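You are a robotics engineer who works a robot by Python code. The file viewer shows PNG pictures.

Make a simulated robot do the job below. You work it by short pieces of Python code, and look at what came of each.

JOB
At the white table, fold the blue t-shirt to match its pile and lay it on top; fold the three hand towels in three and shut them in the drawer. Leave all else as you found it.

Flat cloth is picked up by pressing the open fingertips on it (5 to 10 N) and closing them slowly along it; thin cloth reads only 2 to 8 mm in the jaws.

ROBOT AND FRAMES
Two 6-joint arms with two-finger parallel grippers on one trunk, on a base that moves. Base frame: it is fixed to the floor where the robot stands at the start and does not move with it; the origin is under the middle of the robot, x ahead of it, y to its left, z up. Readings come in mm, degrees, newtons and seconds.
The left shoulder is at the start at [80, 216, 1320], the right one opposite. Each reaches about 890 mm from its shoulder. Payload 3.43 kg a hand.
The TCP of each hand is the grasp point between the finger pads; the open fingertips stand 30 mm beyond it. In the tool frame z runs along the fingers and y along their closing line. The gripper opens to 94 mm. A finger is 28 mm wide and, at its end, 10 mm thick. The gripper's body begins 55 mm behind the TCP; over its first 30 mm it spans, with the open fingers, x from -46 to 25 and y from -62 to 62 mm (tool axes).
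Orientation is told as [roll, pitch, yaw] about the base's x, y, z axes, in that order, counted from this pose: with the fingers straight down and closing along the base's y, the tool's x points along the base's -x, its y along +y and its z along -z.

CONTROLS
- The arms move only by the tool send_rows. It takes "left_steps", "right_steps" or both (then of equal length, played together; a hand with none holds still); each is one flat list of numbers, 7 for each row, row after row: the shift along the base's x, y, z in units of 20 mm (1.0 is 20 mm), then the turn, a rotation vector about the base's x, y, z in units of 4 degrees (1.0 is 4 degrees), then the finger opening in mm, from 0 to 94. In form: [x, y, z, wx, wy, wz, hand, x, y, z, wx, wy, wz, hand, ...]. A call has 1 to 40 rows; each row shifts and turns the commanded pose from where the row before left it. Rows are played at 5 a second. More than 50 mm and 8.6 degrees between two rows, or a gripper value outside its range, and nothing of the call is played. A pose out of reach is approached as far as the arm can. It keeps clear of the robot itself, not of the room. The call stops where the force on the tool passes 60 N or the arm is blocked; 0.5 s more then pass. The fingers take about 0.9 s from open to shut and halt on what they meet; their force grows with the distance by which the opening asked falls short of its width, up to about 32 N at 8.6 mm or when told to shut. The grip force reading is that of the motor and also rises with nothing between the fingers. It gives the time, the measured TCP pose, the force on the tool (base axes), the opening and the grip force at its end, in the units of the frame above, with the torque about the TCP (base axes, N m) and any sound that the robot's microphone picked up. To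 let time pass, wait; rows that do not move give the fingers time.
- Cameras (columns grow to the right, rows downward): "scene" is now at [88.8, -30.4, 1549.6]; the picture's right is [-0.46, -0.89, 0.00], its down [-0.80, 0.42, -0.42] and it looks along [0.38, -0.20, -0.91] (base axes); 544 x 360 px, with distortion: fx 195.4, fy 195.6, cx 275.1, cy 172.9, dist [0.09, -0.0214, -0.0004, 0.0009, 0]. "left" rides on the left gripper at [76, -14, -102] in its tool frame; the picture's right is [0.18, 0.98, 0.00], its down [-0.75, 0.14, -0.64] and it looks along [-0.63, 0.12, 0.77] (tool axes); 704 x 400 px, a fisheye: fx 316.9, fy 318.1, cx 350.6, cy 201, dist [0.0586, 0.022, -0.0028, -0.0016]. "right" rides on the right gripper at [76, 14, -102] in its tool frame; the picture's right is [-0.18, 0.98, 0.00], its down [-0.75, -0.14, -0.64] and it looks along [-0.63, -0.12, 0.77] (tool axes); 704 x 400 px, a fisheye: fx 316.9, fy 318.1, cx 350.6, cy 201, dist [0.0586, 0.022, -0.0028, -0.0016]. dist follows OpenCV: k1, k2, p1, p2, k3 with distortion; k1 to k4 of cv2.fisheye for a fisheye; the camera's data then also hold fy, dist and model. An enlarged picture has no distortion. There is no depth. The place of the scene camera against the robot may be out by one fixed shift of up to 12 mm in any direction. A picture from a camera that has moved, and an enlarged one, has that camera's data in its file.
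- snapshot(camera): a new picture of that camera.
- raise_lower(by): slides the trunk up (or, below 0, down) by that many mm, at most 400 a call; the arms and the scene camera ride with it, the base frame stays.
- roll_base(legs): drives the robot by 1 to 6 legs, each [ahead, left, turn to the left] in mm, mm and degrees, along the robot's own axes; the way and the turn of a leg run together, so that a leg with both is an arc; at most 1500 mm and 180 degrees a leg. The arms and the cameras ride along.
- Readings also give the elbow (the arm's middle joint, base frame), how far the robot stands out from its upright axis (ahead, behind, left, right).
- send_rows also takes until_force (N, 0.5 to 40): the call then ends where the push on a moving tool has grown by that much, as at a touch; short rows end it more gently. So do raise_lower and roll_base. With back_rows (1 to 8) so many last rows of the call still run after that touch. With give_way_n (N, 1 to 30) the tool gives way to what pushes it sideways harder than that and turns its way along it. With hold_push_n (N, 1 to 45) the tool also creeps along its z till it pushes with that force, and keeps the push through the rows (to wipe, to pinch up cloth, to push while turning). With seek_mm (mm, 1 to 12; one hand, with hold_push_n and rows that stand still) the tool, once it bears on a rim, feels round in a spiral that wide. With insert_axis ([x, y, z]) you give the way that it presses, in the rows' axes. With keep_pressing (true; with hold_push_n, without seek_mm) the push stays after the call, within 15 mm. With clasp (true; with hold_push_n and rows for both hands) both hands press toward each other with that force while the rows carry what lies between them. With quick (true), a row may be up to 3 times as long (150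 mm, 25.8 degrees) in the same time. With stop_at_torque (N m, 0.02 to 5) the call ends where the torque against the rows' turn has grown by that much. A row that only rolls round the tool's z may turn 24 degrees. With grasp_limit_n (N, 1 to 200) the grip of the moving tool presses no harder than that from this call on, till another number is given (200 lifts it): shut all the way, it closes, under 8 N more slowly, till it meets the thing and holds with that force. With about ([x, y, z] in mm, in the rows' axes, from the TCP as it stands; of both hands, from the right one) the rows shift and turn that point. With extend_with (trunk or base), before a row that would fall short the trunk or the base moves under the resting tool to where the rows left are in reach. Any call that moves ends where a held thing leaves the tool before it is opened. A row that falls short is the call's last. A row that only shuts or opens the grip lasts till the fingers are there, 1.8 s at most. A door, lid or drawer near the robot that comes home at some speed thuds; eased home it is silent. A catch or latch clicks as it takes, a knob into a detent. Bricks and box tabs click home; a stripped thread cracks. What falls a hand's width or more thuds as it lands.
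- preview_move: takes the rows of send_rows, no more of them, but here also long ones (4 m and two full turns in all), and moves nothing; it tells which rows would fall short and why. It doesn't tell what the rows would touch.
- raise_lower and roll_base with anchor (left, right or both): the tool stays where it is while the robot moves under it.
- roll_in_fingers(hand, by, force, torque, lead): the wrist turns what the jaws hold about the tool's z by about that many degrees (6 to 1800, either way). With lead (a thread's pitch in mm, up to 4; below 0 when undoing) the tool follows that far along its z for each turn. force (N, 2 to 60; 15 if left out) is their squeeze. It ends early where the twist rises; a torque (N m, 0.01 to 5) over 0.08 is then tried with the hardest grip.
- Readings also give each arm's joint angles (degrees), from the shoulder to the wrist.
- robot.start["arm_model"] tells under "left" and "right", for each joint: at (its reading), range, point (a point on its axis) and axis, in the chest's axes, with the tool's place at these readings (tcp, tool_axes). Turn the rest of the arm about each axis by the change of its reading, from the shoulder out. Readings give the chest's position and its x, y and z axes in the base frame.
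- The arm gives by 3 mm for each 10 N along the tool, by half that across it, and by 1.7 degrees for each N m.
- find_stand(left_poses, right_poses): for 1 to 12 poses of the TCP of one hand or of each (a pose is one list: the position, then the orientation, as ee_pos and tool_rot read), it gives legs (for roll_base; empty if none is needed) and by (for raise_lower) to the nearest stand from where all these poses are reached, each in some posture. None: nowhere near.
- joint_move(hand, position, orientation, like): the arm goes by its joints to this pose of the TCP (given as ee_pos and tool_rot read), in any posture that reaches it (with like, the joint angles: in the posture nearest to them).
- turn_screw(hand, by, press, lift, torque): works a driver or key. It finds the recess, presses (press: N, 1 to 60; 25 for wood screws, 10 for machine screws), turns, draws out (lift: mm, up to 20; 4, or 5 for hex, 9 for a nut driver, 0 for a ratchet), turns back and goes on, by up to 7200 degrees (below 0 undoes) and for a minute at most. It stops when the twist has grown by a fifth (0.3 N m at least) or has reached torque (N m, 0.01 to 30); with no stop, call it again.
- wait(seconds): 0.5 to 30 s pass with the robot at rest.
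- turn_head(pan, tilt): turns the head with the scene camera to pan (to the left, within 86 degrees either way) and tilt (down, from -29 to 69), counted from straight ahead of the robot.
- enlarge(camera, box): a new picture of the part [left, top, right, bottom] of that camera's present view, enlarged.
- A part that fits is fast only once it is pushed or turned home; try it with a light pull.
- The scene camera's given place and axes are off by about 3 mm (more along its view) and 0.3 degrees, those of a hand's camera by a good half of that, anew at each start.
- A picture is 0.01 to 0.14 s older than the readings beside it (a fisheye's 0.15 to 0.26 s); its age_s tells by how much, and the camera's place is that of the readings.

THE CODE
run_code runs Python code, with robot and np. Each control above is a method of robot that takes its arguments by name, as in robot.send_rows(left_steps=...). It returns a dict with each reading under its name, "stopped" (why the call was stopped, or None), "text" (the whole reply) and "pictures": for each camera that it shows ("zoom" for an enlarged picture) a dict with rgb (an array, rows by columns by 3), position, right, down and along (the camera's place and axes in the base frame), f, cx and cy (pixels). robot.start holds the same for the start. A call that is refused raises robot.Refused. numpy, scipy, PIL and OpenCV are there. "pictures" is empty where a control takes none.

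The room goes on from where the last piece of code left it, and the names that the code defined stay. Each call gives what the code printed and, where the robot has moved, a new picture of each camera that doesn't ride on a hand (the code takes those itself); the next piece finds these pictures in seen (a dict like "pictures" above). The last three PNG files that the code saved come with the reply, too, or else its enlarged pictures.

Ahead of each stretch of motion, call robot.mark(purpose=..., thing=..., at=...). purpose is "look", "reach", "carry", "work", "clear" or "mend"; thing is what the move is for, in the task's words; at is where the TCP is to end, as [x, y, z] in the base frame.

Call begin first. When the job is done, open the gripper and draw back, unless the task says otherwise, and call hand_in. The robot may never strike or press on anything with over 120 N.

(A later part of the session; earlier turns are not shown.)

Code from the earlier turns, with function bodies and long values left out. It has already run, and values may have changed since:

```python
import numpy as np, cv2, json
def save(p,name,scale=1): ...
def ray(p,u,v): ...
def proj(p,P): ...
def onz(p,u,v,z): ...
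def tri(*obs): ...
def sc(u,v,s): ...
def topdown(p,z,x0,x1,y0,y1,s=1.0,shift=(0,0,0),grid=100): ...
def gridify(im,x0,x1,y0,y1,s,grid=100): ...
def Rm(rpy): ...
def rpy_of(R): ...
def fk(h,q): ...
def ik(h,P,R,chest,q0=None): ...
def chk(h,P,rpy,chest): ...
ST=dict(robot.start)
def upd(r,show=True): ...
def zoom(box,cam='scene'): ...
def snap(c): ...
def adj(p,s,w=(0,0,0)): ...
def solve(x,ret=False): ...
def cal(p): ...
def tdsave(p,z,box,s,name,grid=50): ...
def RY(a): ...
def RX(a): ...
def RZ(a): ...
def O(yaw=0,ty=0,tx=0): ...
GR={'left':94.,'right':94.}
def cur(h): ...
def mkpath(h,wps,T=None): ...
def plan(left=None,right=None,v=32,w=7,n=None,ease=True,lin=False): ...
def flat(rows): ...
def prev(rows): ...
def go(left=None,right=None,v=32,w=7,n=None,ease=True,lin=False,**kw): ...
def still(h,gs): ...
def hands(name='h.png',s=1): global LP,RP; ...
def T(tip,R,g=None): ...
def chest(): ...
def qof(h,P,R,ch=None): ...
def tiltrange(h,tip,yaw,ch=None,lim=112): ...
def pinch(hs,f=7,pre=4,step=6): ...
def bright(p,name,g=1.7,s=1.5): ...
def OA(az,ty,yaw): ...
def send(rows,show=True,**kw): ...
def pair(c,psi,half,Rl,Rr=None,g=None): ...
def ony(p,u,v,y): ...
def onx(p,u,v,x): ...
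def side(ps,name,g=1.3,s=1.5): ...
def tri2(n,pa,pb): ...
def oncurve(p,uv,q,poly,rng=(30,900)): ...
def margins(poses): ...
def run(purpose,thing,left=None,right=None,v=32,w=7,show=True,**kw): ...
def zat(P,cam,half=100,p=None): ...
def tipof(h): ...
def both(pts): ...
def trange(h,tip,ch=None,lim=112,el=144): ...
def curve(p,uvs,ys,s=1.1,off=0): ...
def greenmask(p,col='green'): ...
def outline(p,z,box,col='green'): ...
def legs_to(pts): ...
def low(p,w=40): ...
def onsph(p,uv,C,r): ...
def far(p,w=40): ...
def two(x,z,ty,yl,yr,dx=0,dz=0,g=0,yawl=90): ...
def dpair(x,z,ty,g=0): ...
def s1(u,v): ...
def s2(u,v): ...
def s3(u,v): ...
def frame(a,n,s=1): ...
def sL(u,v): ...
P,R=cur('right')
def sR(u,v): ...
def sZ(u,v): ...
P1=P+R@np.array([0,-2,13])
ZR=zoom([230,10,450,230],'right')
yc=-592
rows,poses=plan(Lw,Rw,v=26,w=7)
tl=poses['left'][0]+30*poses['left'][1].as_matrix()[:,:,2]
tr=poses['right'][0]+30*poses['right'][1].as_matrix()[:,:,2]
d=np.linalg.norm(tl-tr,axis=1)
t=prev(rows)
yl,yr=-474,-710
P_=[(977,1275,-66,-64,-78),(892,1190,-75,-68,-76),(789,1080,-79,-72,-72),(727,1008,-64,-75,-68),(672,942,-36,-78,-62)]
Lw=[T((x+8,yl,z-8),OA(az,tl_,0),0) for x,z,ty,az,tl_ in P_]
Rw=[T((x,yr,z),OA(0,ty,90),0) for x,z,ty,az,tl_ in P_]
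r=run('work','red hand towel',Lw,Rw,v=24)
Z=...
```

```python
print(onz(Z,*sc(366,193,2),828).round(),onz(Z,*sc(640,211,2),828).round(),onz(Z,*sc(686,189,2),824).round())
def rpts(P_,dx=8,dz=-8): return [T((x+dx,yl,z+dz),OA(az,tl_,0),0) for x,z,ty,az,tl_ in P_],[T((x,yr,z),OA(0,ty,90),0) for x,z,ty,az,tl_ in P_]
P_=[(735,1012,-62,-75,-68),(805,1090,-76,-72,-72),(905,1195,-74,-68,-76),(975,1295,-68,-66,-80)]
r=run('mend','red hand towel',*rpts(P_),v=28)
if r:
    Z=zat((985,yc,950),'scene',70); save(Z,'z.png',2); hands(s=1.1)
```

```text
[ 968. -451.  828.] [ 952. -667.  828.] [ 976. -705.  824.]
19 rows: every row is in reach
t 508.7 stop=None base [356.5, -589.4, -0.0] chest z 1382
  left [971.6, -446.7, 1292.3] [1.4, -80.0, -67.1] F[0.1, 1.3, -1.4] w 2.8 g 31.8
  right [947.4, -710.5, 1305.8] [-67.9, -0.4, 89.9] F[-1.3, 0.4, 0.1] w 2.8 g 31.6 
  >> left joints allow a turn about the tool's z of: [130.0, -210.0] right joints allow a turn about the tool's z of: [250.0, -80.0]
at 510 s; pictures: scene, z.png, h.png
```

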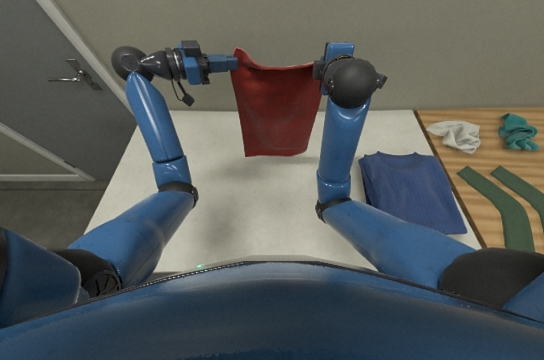

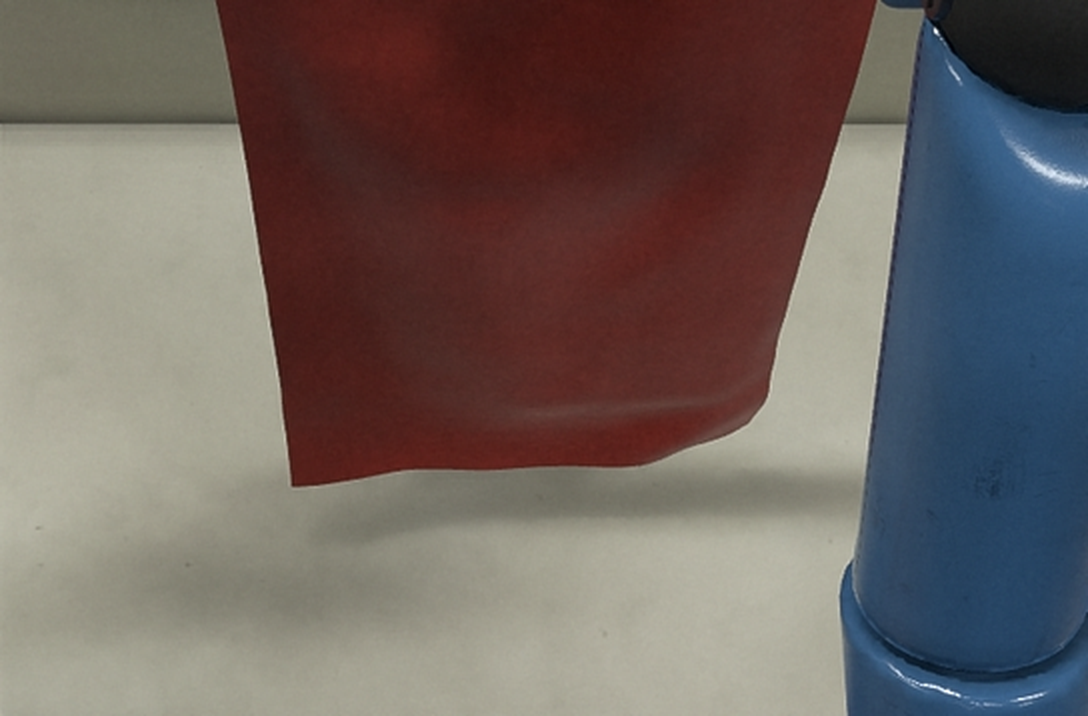

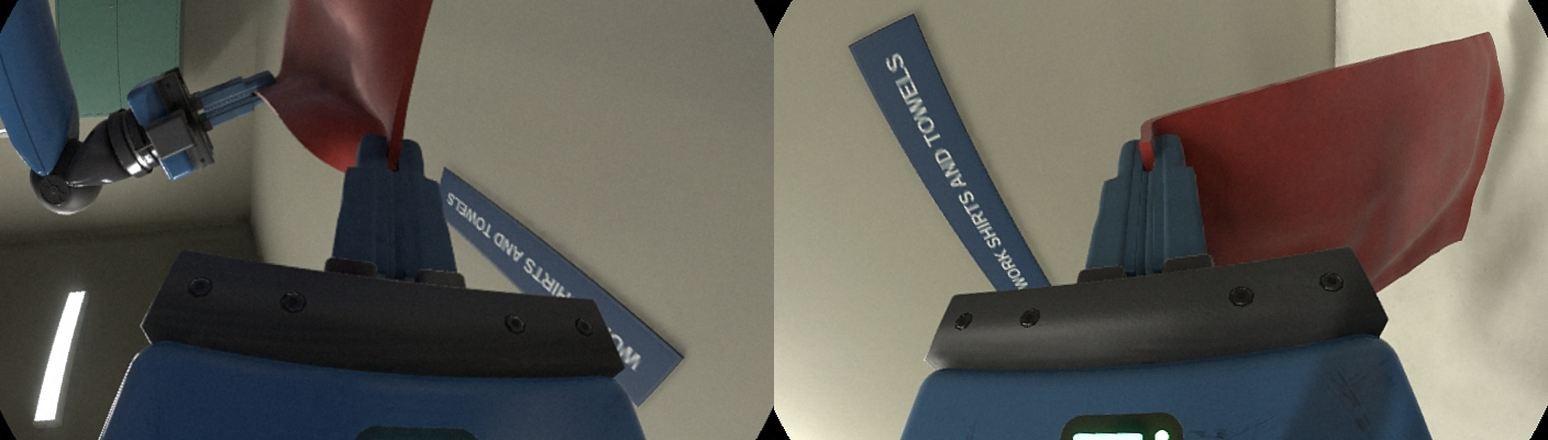

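```python
Z=zat((985,yc,900),'scene',55); RP=snap('right'); ZR=zoom([520,0,704,260],'right'); side([Z,ZR],'a.png',1.5,1.4)
```

```text
at 513 s; pictures: a.png
```

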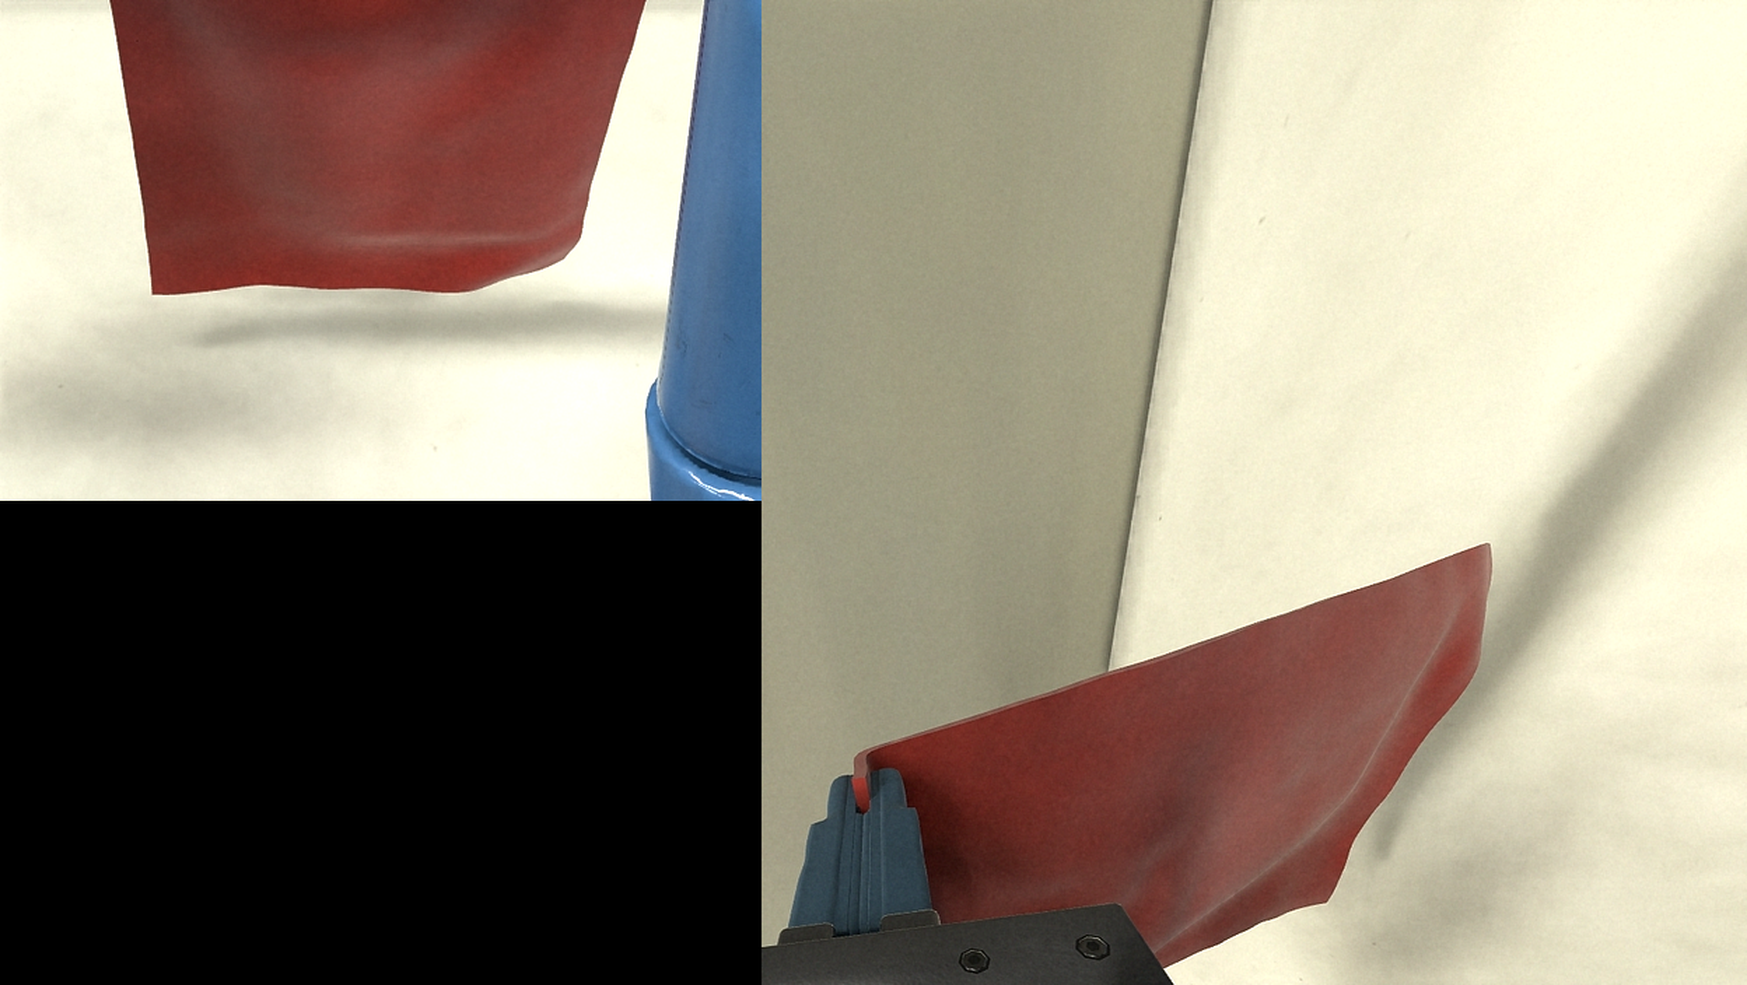

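```python
def sR(u,v): return sc(u-761.6,v,1.4)
def sZ(u,v): return sc(u,v,1.4)
print(tri((Z,*sZ(152,294)),(ZR,*sR(1328,902))),tri((Z,*sZ(581,235)),(ZR,*sR(1489,545))))
pr=[sR(*p) for p in [(1328,902),(1350,845),(1385,790),(1425,735),(1470,682),(1482,640),(1490,570)]]
for p in [(200,292),(260,285),(350,289),(460,292),(520,275),(565,258)]: print('bottom',oncurve(Z,sZ(*p),ZR,pr,rng=(600,1200)))
pr=[sR(*p) for p in [(1250,890),(1325,822),(1370,755),(1410,685),(1455,610)]]
for p in [(330,243),(400,240),(480,240),(550,232)]: print('crease',oncurve(Z,sZ(*p),ZR,pr,rng=(600,1200)))
```

```text
(array([ 960.3, -442.6,  884.7]), [1.8, 1.8]) (array([ 984.5, -718.2,  916.8]), [1.9, 1.9])
bottom (array([ 974.9, -471.5,  863.7]), np.float64(0.1))
bottom (array([ 976.7, -512. ,  869.5]), np.float64(0.1))
bottom (array([ 978.8, -571.8,  862.3]), np.float64(0.1))
bottom (array([ 980.7, -645.9,  856.5]), np.float64(0.0))
bottom (array([ 998.9, -687.7,  851. ]), np.float64(0.0))
bottom (array([ 984.3, -712.7,  890.3]), np.float64(27.6))
crease (array([ 988.4, -559.2,  900.2]), np.float64(0.0))
crease (array([ 985.5, -604.5,  907.5]), np.float64(0.0))
crease (array([ 987.5, -656.2,  905.2]), np.float64(0.1))
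crease (array([ 975.9, -698. ,  928.9]), np.float64(20.5))
at 513 s; pictures: none, as the robot has not moved
```

```python
P_=[(1030,1305,-66,-62,-80),(1065,1288,-64,-60,-80),(1035,1259,-65,-62,-79),(980,1241,-68,-65,-78),(925,1209,-73,-67,-77),(795,1083,-78,-72,-72),(727,1008,-64,-75,-68),(672,942,-36,-78,-62)]
r=run('mend','red hand towel',*rpts(P_,dx=6,dz=-6),v=26)
if r:
    Z=zat((820,yc,830),'scene',90); save(Z,'z.png',2); hands(s=1.1)
```

```text
27 rows: left hand would fall short: row 27 (row 27: the arm would meet the robot's body; short by 5.0 mm and 1.0 degrees; the last pose is in reach with the trunk moved by -50.0 mm; with extend_with the robot looks for a place from which the rows are in reach)
left min [  11.  -22.   91.   63. -107.  -88.] max [ 27.  42. 124.  76. -83. -38.] err 0.0 at 19 elbow z 1018
right min [-50. -39. 116. -51. -97. -86.] max [-12.  39. 145. -11. -48. -33.] err 0.0 at 10 elbow z 1018
at 513 s; pictures: scene
```

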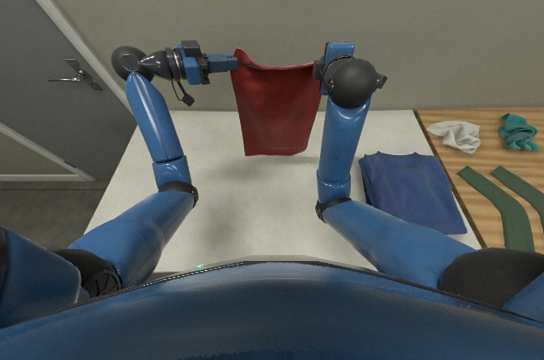

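```python
P_[-2]=(727,1008,-64,-72,-68); P_[-1]=(674,943,-36,-73,-62)
r=run('mend','red hand towel',*rpts(P_,dx=6,dz=-6),v=26)
if r:
    Z=zat((820,yc,830),'scene',90); save(Z,'z.png',2); hands(s=1.1)
```

```text
27 rows: left hand would fall short: row 25, 26, 27 (row 25: the arm would meet the robot's body; short by 13.0 mm and 1.0 degrees; the last pose is in reach with the trunk moved by -150.0 mm; with extend_with the robot looks for a place from which the rows are in reach)
left min [  11.  -24.   91.   63. -103.  -87.] max [ 27.  42. 125.  76. -83. -38.] err 0.0 at 27 elbow z 1018
right min [-50. -39. 116. -51. -97. -86.] max [-12.  39. 145. -11. -48. -33.] err 0.0 at 10 elbow z 1018
at 513 s; pictures: scene
```

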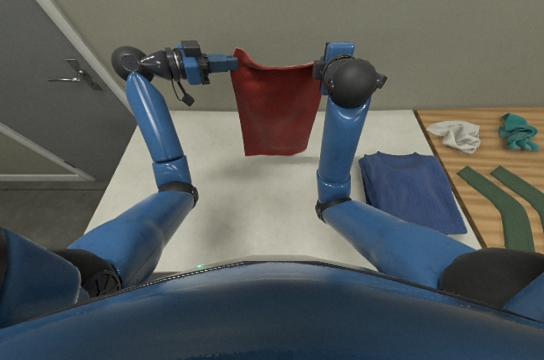

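```python
P_[-3]=(795,1083,-78,-74,-72); P_[-2]=(727,1008,-64,-78,-68); P_[-1]=(674,942,-36,-82,-63)
r=run('mend','red hand towel',*rpts(P_,dx=7,dz=-7),v=26)
if r:
    Z=zat((820,yc,830),'scene',90); save(Z,'z.png',2); hands(s=1.1)
```

```text
27 rows: every row is in reach
t 519.1 stop=None base [356.5, -589.4, -0.0] chest z 1382
  left [676.0, -448.4, 949.3] [-0.2, -63.1, -81.8] F[-1.2, 2.1, -1.0] w 2.8 g 31.5
  right [656.2, -709.7, 966.1] [-35.7, -0.2, 89.9] F[-1.6, 2.7, 3.0] w 2.8 g 31.8 
  >> left joints allow a turn about the tool's z of: [80.0, -260.0] right joints allow a turn about the tool's z of: [220.0, -120.0]
at 519 s; pictures: scene, z.png, h.png
```

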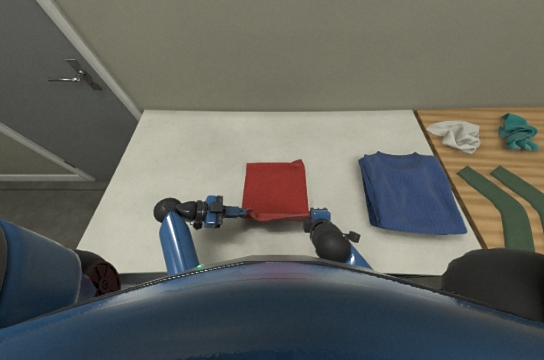

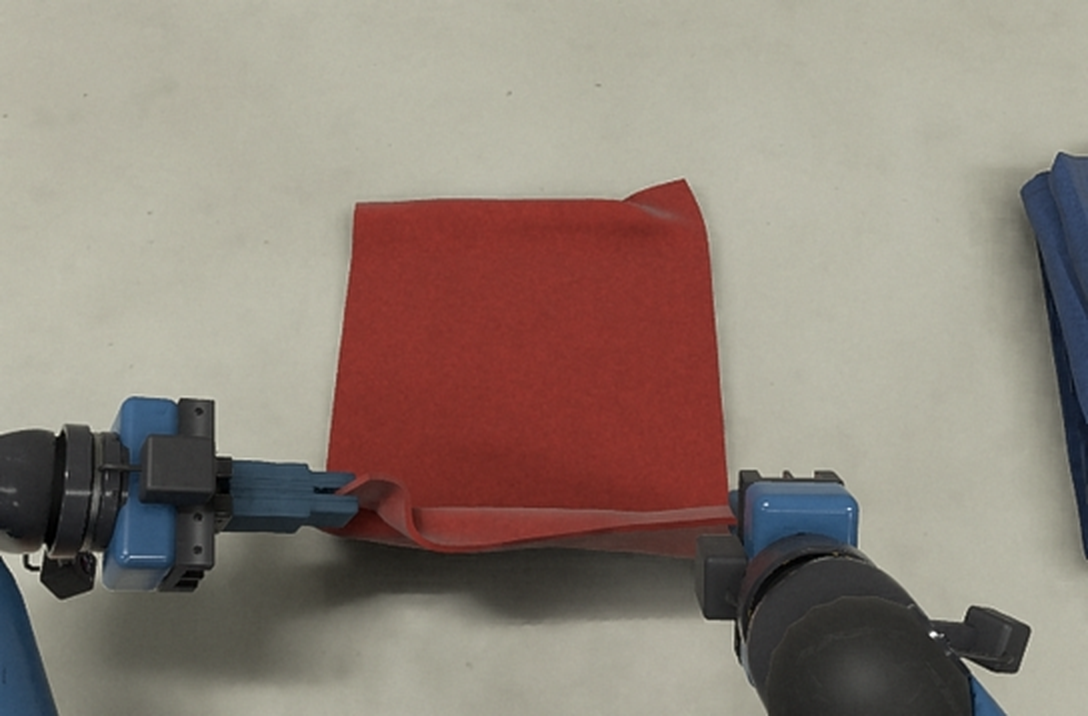

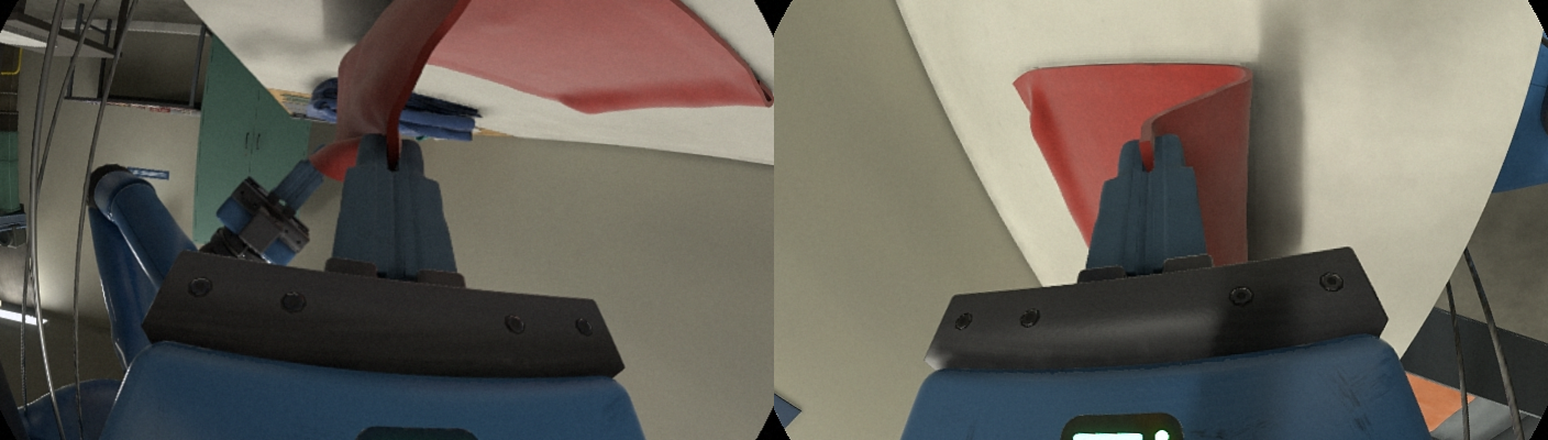

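```python
def rp(x,z,ty,az,tl_,dz,dy=0,dx=7):
    w=np.sqrt(235**2-dz**2)/2; c=-592+dy
    return T((x+dx,c+w,z+dz/2),OA(az,tl_+min(0,0)+dz*0.1,0),0),T((x,c-w,z-dz/2),OA(0,ty,90),0)
pts=[rp(735,1010,-62,-78,-68,0),rp(805,1088,-77,-73,-72,15,-10),rp(890,1185,-76,-68,-77,35,-30),rp(935,1262,-72,-66,-80,50,-50)]
r=run('mend','red hand towel',*both(pts),v=28)
if r:
    Z=zat((950,yc,900),'scene',60); ZR=zoom([470,0,704,260],'right'); side([Z,ZR],'a.png',1.4,1.4)
```

```text
18 rows: every row is in reach
t 523.5 stop=None base [356.5, -589.4, -0.0] chest z 1382
  left [930.7, -500.6, 1294.9] [0.3, -75.2, -66.5] F[-2.3, 2.3, -0.9] w 2.8 g 32.3
  right [907.1, -757.0, 1246.3] [-72.1, 0.2, 89.9] F[-2.8, 0.9, 1.0] w 2.8 g 31.9 
  >> left joints allow a turn about the tool's z of: [140.0, -200.0] right joints allow a turn about the tool's z of: [250.0, -80.0]
at 524 s; pictures: scene, a.png
```

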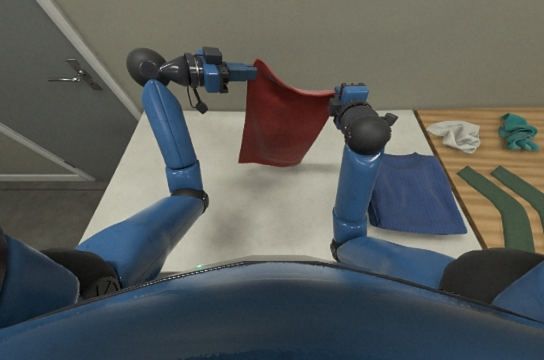

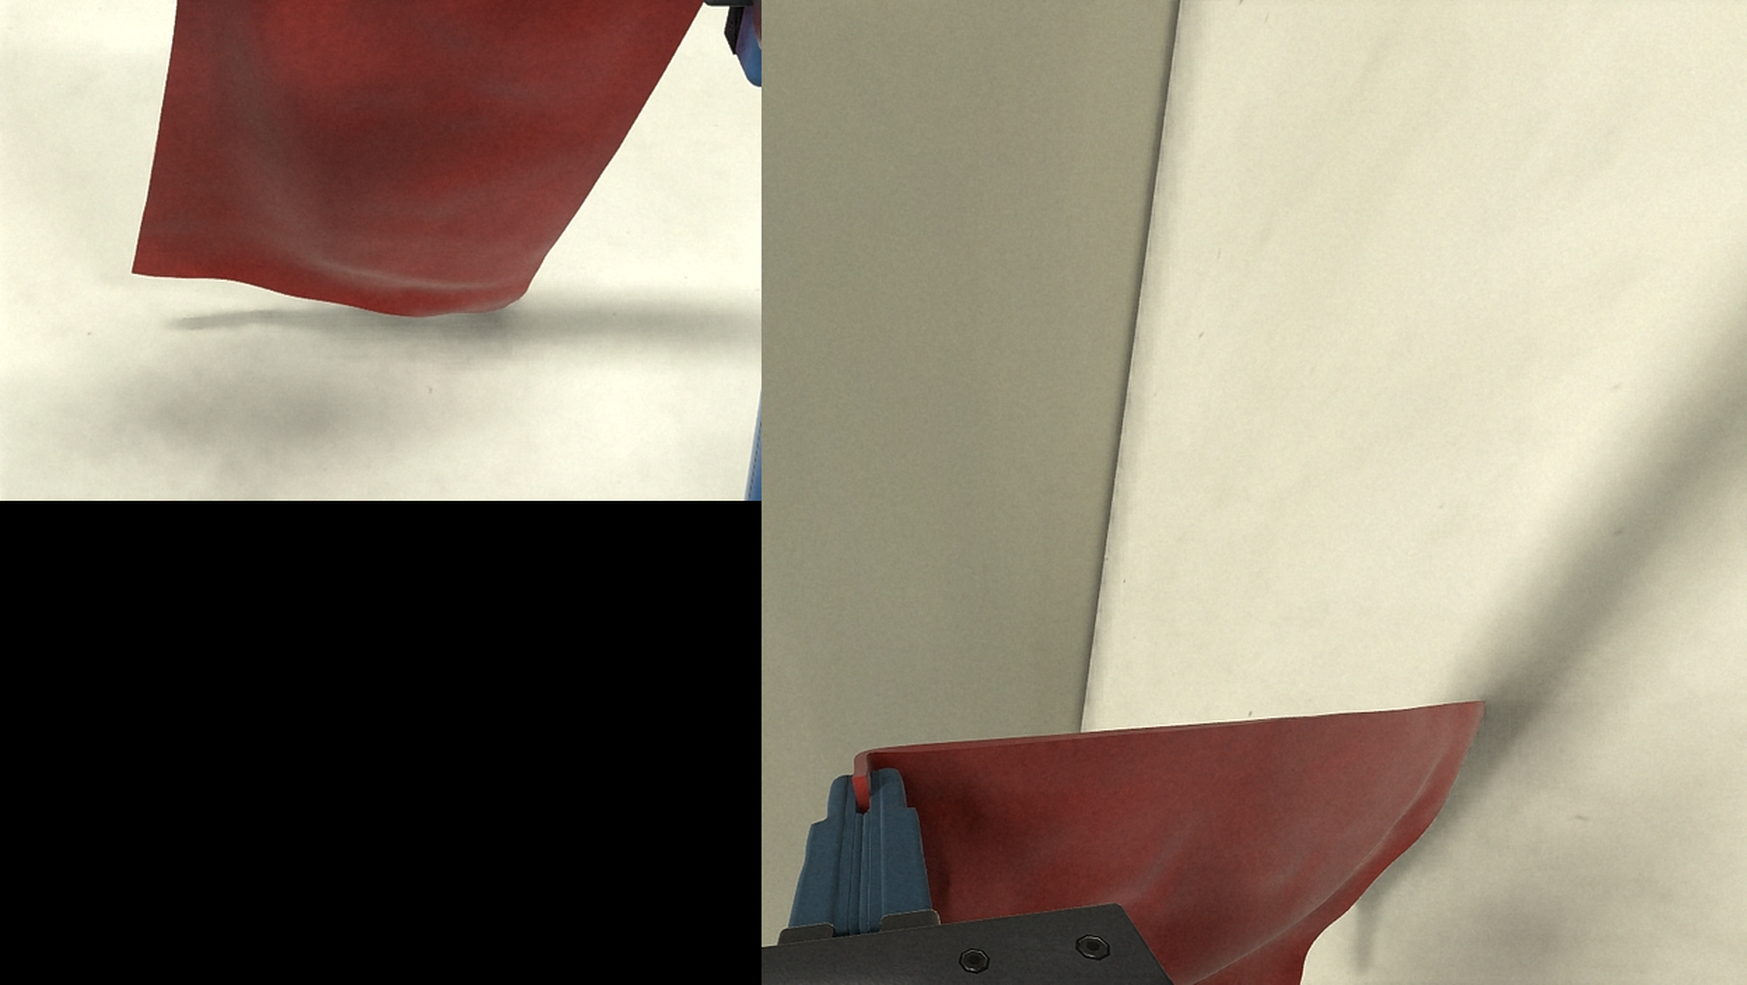

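```python
pts=[rp(918,1243,-74,-67,-80,80,-78),rp(880,1205,-77,-68,-78,72,-70),rp(845,1172,-80,-70,-76,24,-26),rp(780,1085,-80,-75,-72,0,-5),rp(725,1008,-64,-78,-68,-5),rp(674,940,-36,-82,-63,-7)]
r=run('mend','red hand towel',*both(pts),v=20)
if r:
    Z=zat((820,yc,830),'scene',90); save(Z,'z.png',2); hands(s=1.1)
```

```text
26 rows: right hand would fall short: row 6, 7, 9, 11 (row 6: joint 3 at its end (1 is at the shoulder); short by 8.0 mm and 0.0 degrees; another posture of the arm reaches the last pose; with extend_with the robot looks for a place from which the rows are in reach)
left min [   2.  -19.  118.   64. -110.  -90.] max [ 26.  32. 128.  77. -95. -26.] err 0.0 at 22 elbow z 1018
right min [-50. -39. 142. -56. -82. -87.] max [ -5.  10. 147.  -5. -47. -33.] err 5.5 at 11 elbow z 1018
at 527 s; pictures: scene
```

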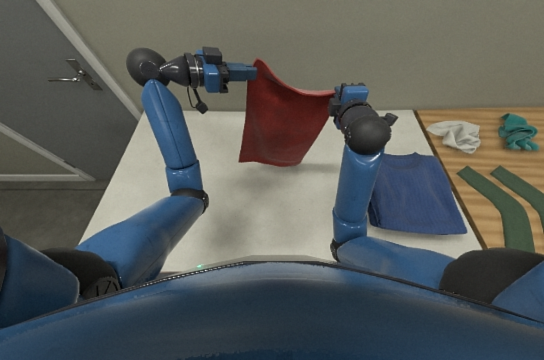

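```python
def rp(x,z,ty,az,tl_,dz,dy=0,dx=7,azr=0):
    w=np.sqrt(235**2-dz**2)/2; c=-592+dy
    return T((x+dx,c+w,z+dz/2),OA(az,tl_+dz*0.1,0),0),T((x,c-w,z-dz/2),OA(azr,ty,90-dz*0.15),0)
for azr in (0,):
  pts=[rp(922,1243,-80,-67,-80,80,-72),rp(886,1205,-86,-68,-78,72,-62),rp(850,1170,-88,-70,-76,24,-22),rp(782,1083,-82,-75,-72,0,-4),rp(725,1008,-64,-78,-68,-5),rp(674,940,-36,-82,-63,-7)]
  r=run('mend','red hand towel',*both(pts),v=20)
if r:
    Z=zat((820,yc,830),'scene',90); save(Z,'z.png',2); hands(s=1.1)
```

```text
26 rows: every row is in reach
t 532.6 stop=None base [356.5, -589.4, -0.0] chest z 1382
  left [677.2, -447.4, 949.5] [-0.2, -63.6, -81.7] F[-1.4, 1.4, -0.8] w 2.8 g 31.9
  right [656.3, -709.0, 968.0] [-35.8, 0.8, 91.2] F[-1.5, 1.7, 2.1] w 2.8 g 32.2 
  >> left joints allow a turn about the tool's z of: [80.0, -260.0] right joints allow a turn about the tool's z of: [220.0, -120.0]
at 533 s; pictures: scene, z.png, h.png
```

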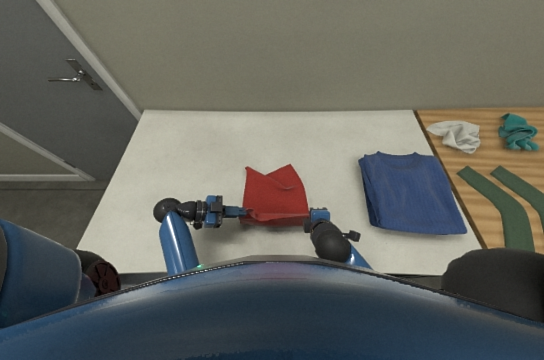

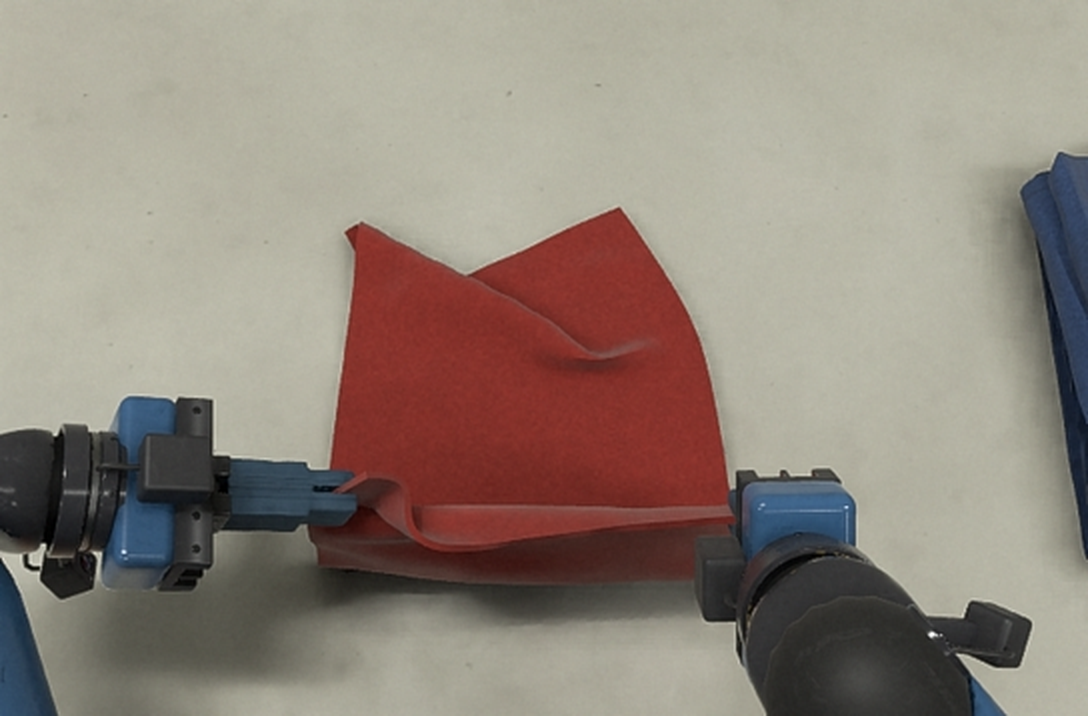

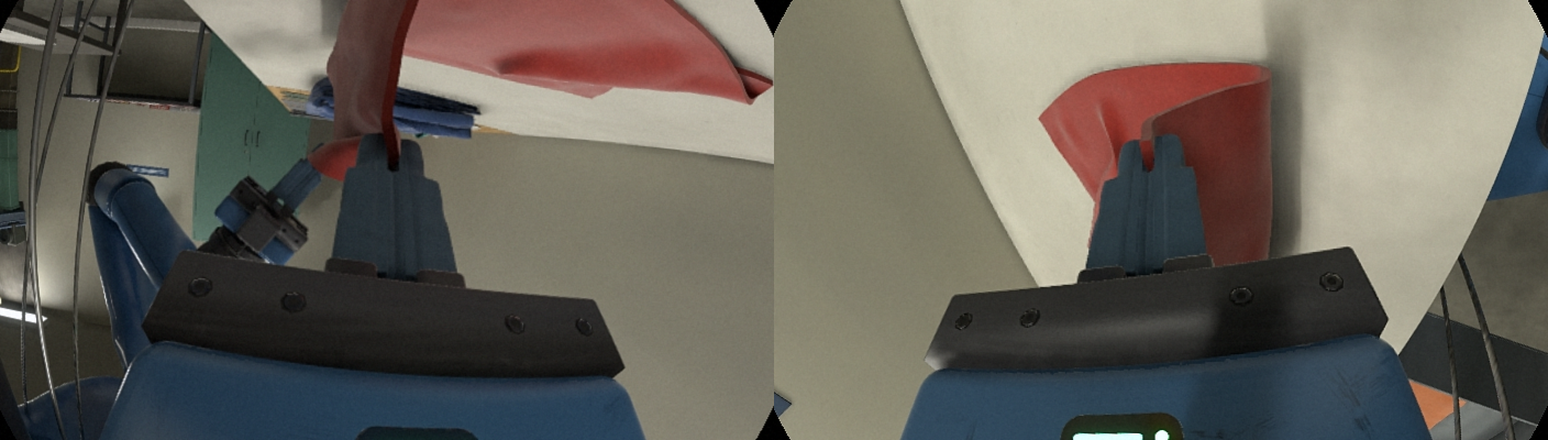

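```python
Rr=np.array([onz(Z,*sc(u,v,2),824) for u,v in[(620,207),(650,255),(680,298),(700,345),(714,405),(727,485)]]); print(Rr.round(), np.linalg.norm(np.diff(Rr,axis=0),axis=1).sum())
print([onz(Z,*sc(u,v,2),z).round() for u,v,z in[(345,233,826),(362,222,834),(356,250,829),(345,360,824),(332,470,824),(470,275,824),(470,275,834),(600,358,838)]])
print('nose',onz(Z,*sc(320,567,2),838).round(),onz(Z,*sc(690,579,2),838).round())
Z2=zat((920,-480,830),'scene',22); ZL=zoom([560,20,704,150],'left'); side([Z2,ZL],'a.png',1.4,1.3)
```

```text
[[ 958. -652.  824.]
 [ 915. -673.  824.]
 [ 877. -694.  824.]
 [ 838. -707.  824.]
 [ 790. -714.  824.]
 [ 730. -719.  824.]] 241.2809939065634
[array([ 932., -437.,  826.]), array([ 937., -451.,  834.]), array([ 915., -447.,  829.]), array([ 824., -446.,  824.]), array([ 739., -444.,  824.]), array([ 896., -535.,  824.]), array([ 890., -536.,  834.]), array([ 820., -632.,  838.])]
nose [ 667. -445.  838.] [ 661. -687.  838.]
at 533 s; pictures: a.png
```

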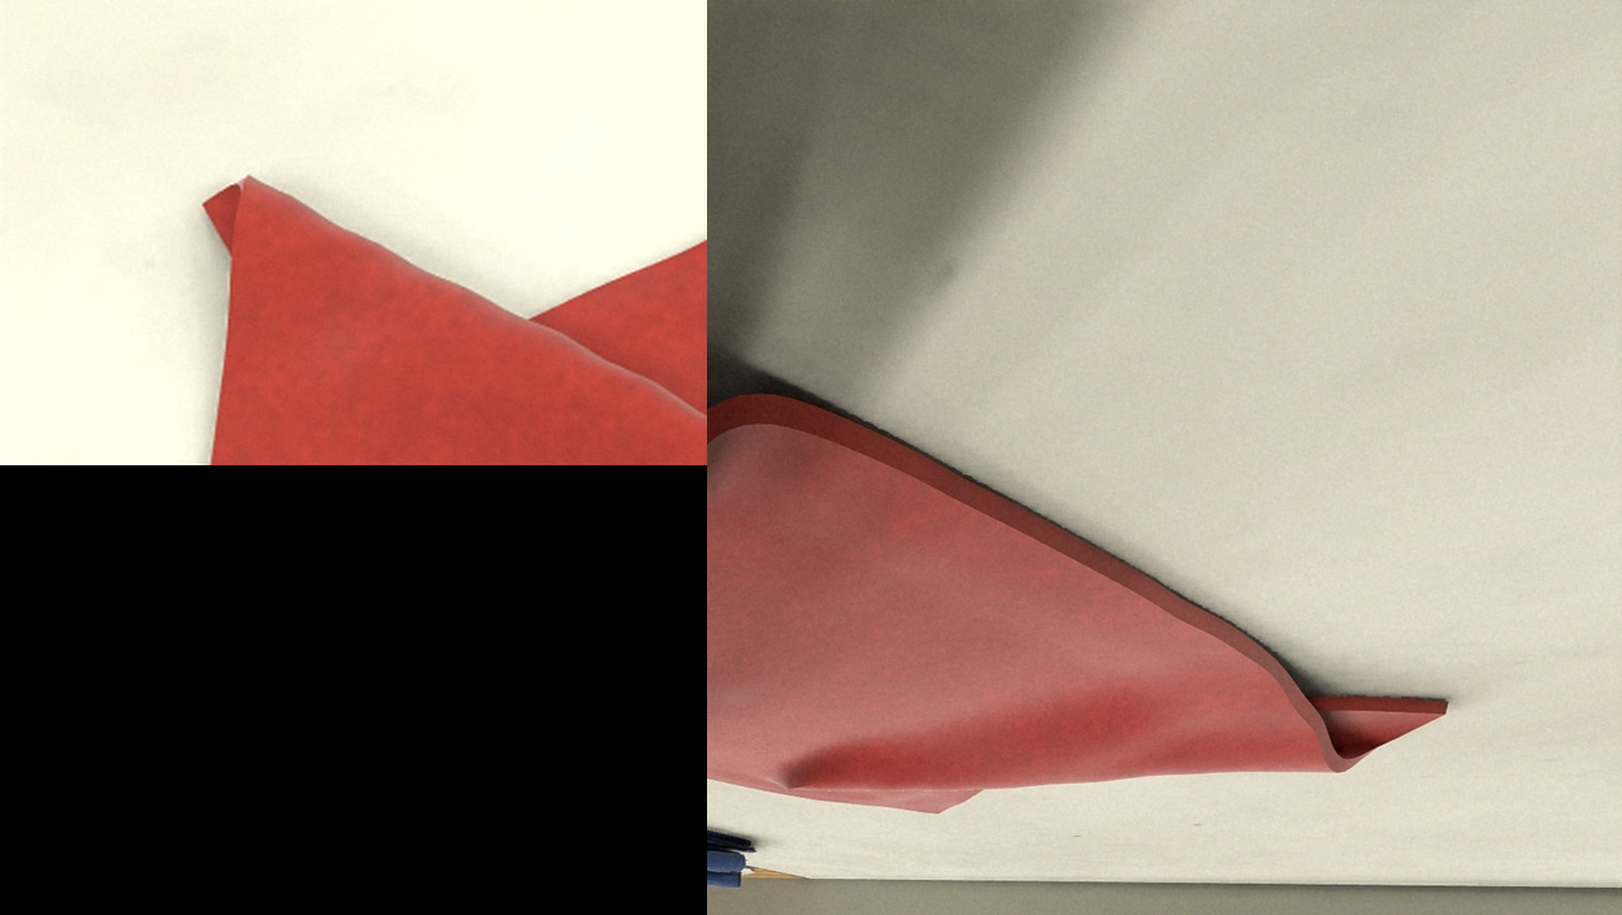

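```python
Lw=[T((712,-468,912),OA(-84,-60,10),0),T((738,-462,882),OA(-86,-57,22),0),T((748,-459,852),OA(-87,-54,32),0)]
Rw=[T((718,-703,914),OA(0,-18,90),0),T((752,-697,882),OA(0,-5,90),0),T((768,-694,841),OA(0,3,90),0)]
r=run('work','red hand towel',Lw,Rw,v=20)
if r:
    Z=zat((790,yc,830),'scene',80); save(Z,'z.png',2); hands(s=1.1)
```

```text
10 rows: every row is in reach
t 535.1 stop=None base [356.5, -589.4, -0.0] chest z 1382
  left [747.0, -435.1, 870.1] [-35.9, -43.5, -40.3] F[-2.5, 0.8, 0.9] w 2.8 g 31.6
  right [769.8, -693.9, 870.5] [2.8, -0.1, 89.7] F[-3.9, 2.5, 3.4] w 2.8 g 31.9 
  >> left joints allow a turn about the tool's z of: [100.0, -230.0] right joints allow a turn about the tool's z of: [240.0, -100.0]
at 535 s; pictures: scene, z.png, h.png
```

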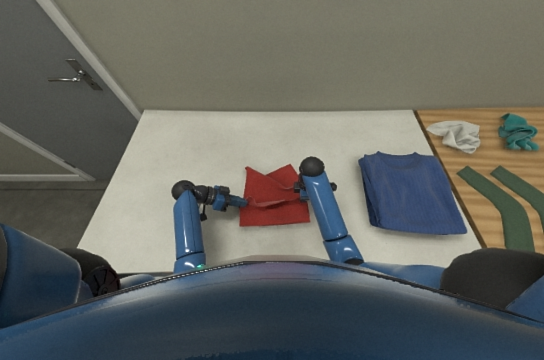

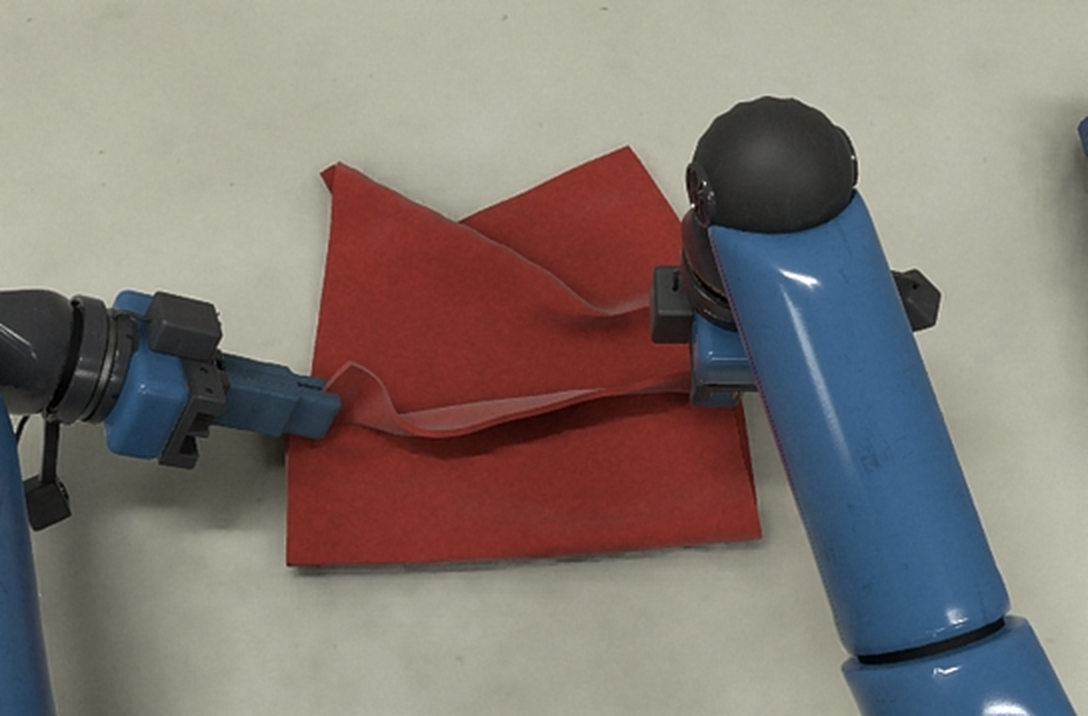

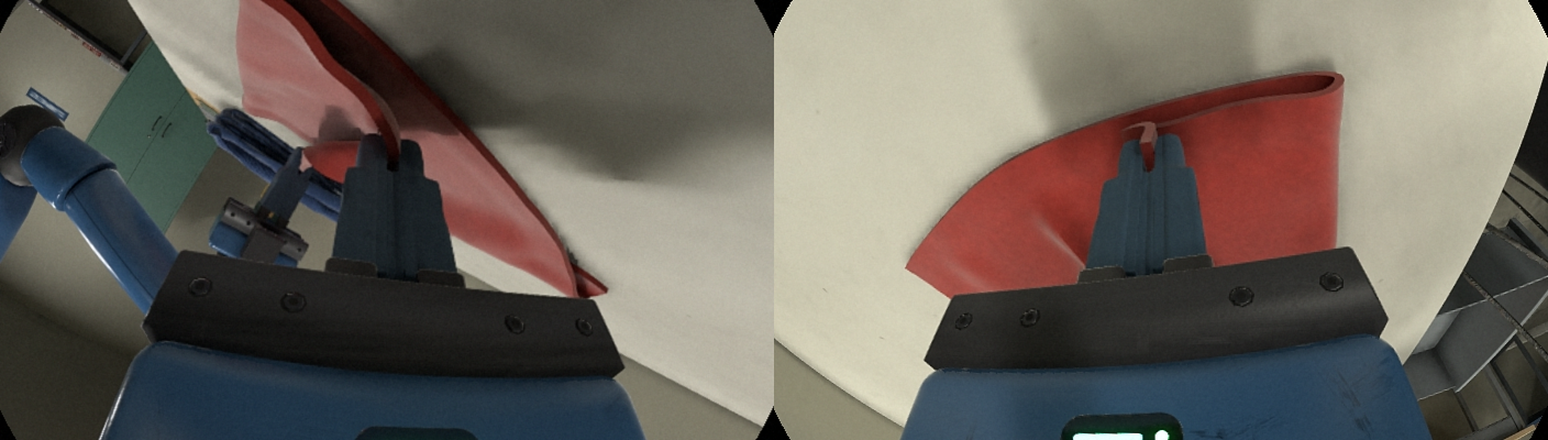

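```python
print('nose',[onz(Z,*sc(u,v,2),829).round() for u,v in[(288,565),(450,558),(600,548),(761,538)]],onz(RP,*sc(1343-774.4,78,1.1),829).round())
print('sides',[onz(Z,*sc(u,v,2),z).round() for u,v,z in[(288,440,835),(312,375,824),(738,410,833),(743,405,824)]])
for u,v in [(352,363),(400,415),(430,436),(500,426),(600,392),(685,378)]: print([onz(Z,*sc(u,v,2),z).round() for z in (845,860,875)])
```

```text
nose [array([ 660., -442.,  829.]), array([ 665., -537.,  829.]), array([ 672., -626.,  829.]), array([ 678., -721.,  829.])] [ 679. -715.  829.]
sides [array([ 735., -435.,  835.]), array([ 783., -444.,  824.]), array([ 757., -713.,  833.]), array([ 764., -718.,  824.])]
[array([ 782., -472.,  845.]), array([ 776., -475.,  860.]), array([ 769., -477.,  875.])]
[array([ 748., -504.,  845.]), array([ 742., -506.,  860.]), array([ 736., -508.,  875.])]
[array([ 735., -523.,  845.]), array([ 729., -524.,  860.]), array([ 724., -526.,  875.])]
[array([ 741., -565.,  845.]), array([ 736., -566.,  860.]), array([ 730., -566.,  875.])]
[array([ 764., -627.,  845.]), array([ 758., -626.,  860.]), array([ 752., -625.,  875.])]
[array([ 774., -679.,  845.]), array([ 767., -678.,  860.]), array([ 761., -676.,  875.])]
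at 535 s; pictures: none, as the robot has not moved
```

```python
print(tipof('left'), tipof('right'), chest())
```

```text
[ 748.3800319  -459.33564807  852.47249664] [ 768.33480082 -693.84003011  840.53586152] [ 357.5 -585.6 1382. ]
at 535 s; pictures: none, as the robot has not moved
```

```python
Z=zat((800,-580,825),'scene',60); save(Z,'z.png',1.5); print(Z['rgb'].shape)
hands(s=1.1)
print(GR, ST.keys())
```

```text
(358, 544, 3)
{'left': 0.0, 'right': 0.0} dict_keys(['stopped', 'text', 'time', 'left_ee_pos', 'left_tool_rot', 'left_ft_force', 'left_ft_torque', 'left_grip_width', 'left_gripper_force', 'left_joint angles', 'left_elbow', 'right_ee_pos', 'right_tool_rot', 'right_ft_force', 'right_ft_torque', 'right_grip_width', 'right_gripper_force', 'right_joint angles', 'right_elbow', 'trunk travel left (down, up)', 'robot x, y, heading', 'stands out', 'chest position', 'chest axes', 'head pan, tilt', 'pictures', 'arm_model', "left joints allow a turn about the tool's z of", "right joints allow a turn about the tool's z of", 'left_mean force', 'right_mean force', 'left hand out of reach, approached as far as the arm can'])
at 535 s; pictures: z.png, h.png
```

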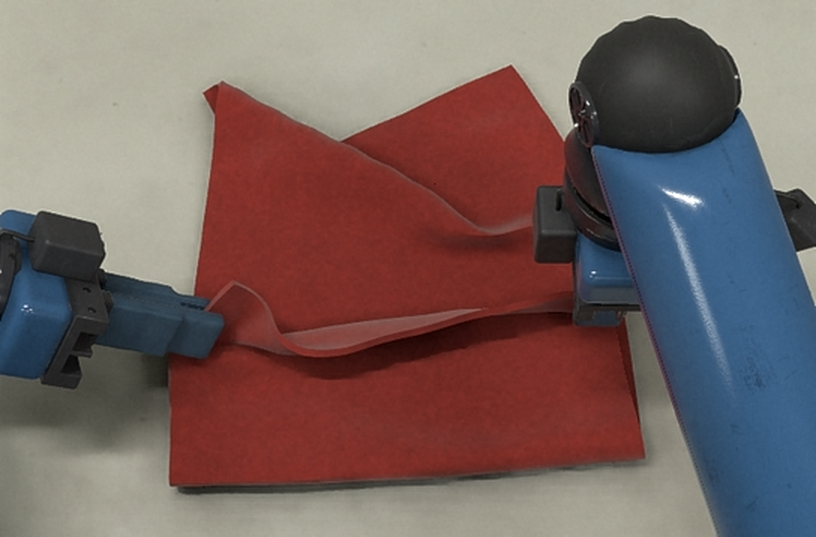

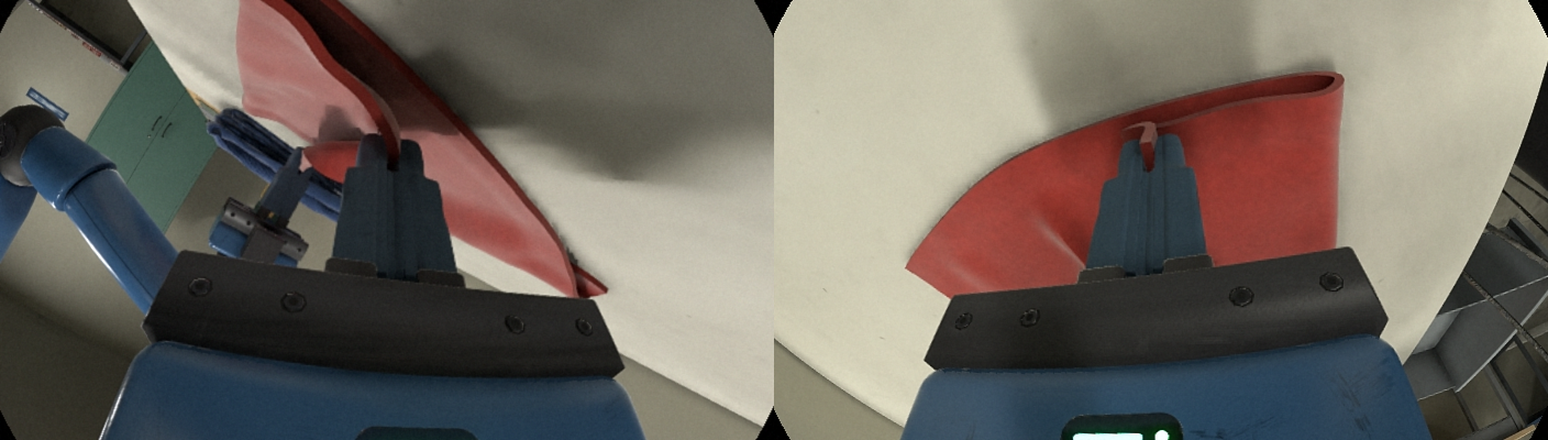

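```python
zr=zoom([280,60,420,200],'right'); zl=zoom([220,0,480,220],'left')
side([zl,zr],'s.png',1.4,1.3)
print(cur('left')[1].round(2)); print(cur('right')[1].round(2))
print(ST['left_joint angles'],ST['right_joint angles'])
for yw in (32,50,70,90): print(yw, OA(-87,-54,yw).round(2).T)
```

```text
[[-0.55  0.83  0.05]
 [ 0.47  0.36 -0.81]
 [-0.69 -0.43 -0.59]]
[[-0.01 -1.   -0.05]
 [-1.    0.01  0.  ]
 [-0.    0.05 -1.  ]]
[17.9, -5.9, 0.0, 97.7, 53.4, -103.2, -65.8] [-16.9, 0.8, 0.0, 105.8, 1.0, -109.2, -72.1]
32 [[-0.56  0.47 -0.69]
 [ 0.83  0.36 -0.43]
 [ 0.04 -0.81 -0.59]]
50 [[-0.78  0.34 -0.52]
 [ 0.62  0.48 -0.62]
 [ 0.04 -0.81 -0.59]]
70 [[-0.95  0.15 -0.28]
 [ 0.31  0.57 -0.76]
 [ 0.04 -0.81 -0.59]]
90 [[-1.   -0.05 -0.  ]
 [-0.03  0.59 -0.81]
 [ 0.04 -0.81 -0.59]]
at 535 s; pictures: s.png
```

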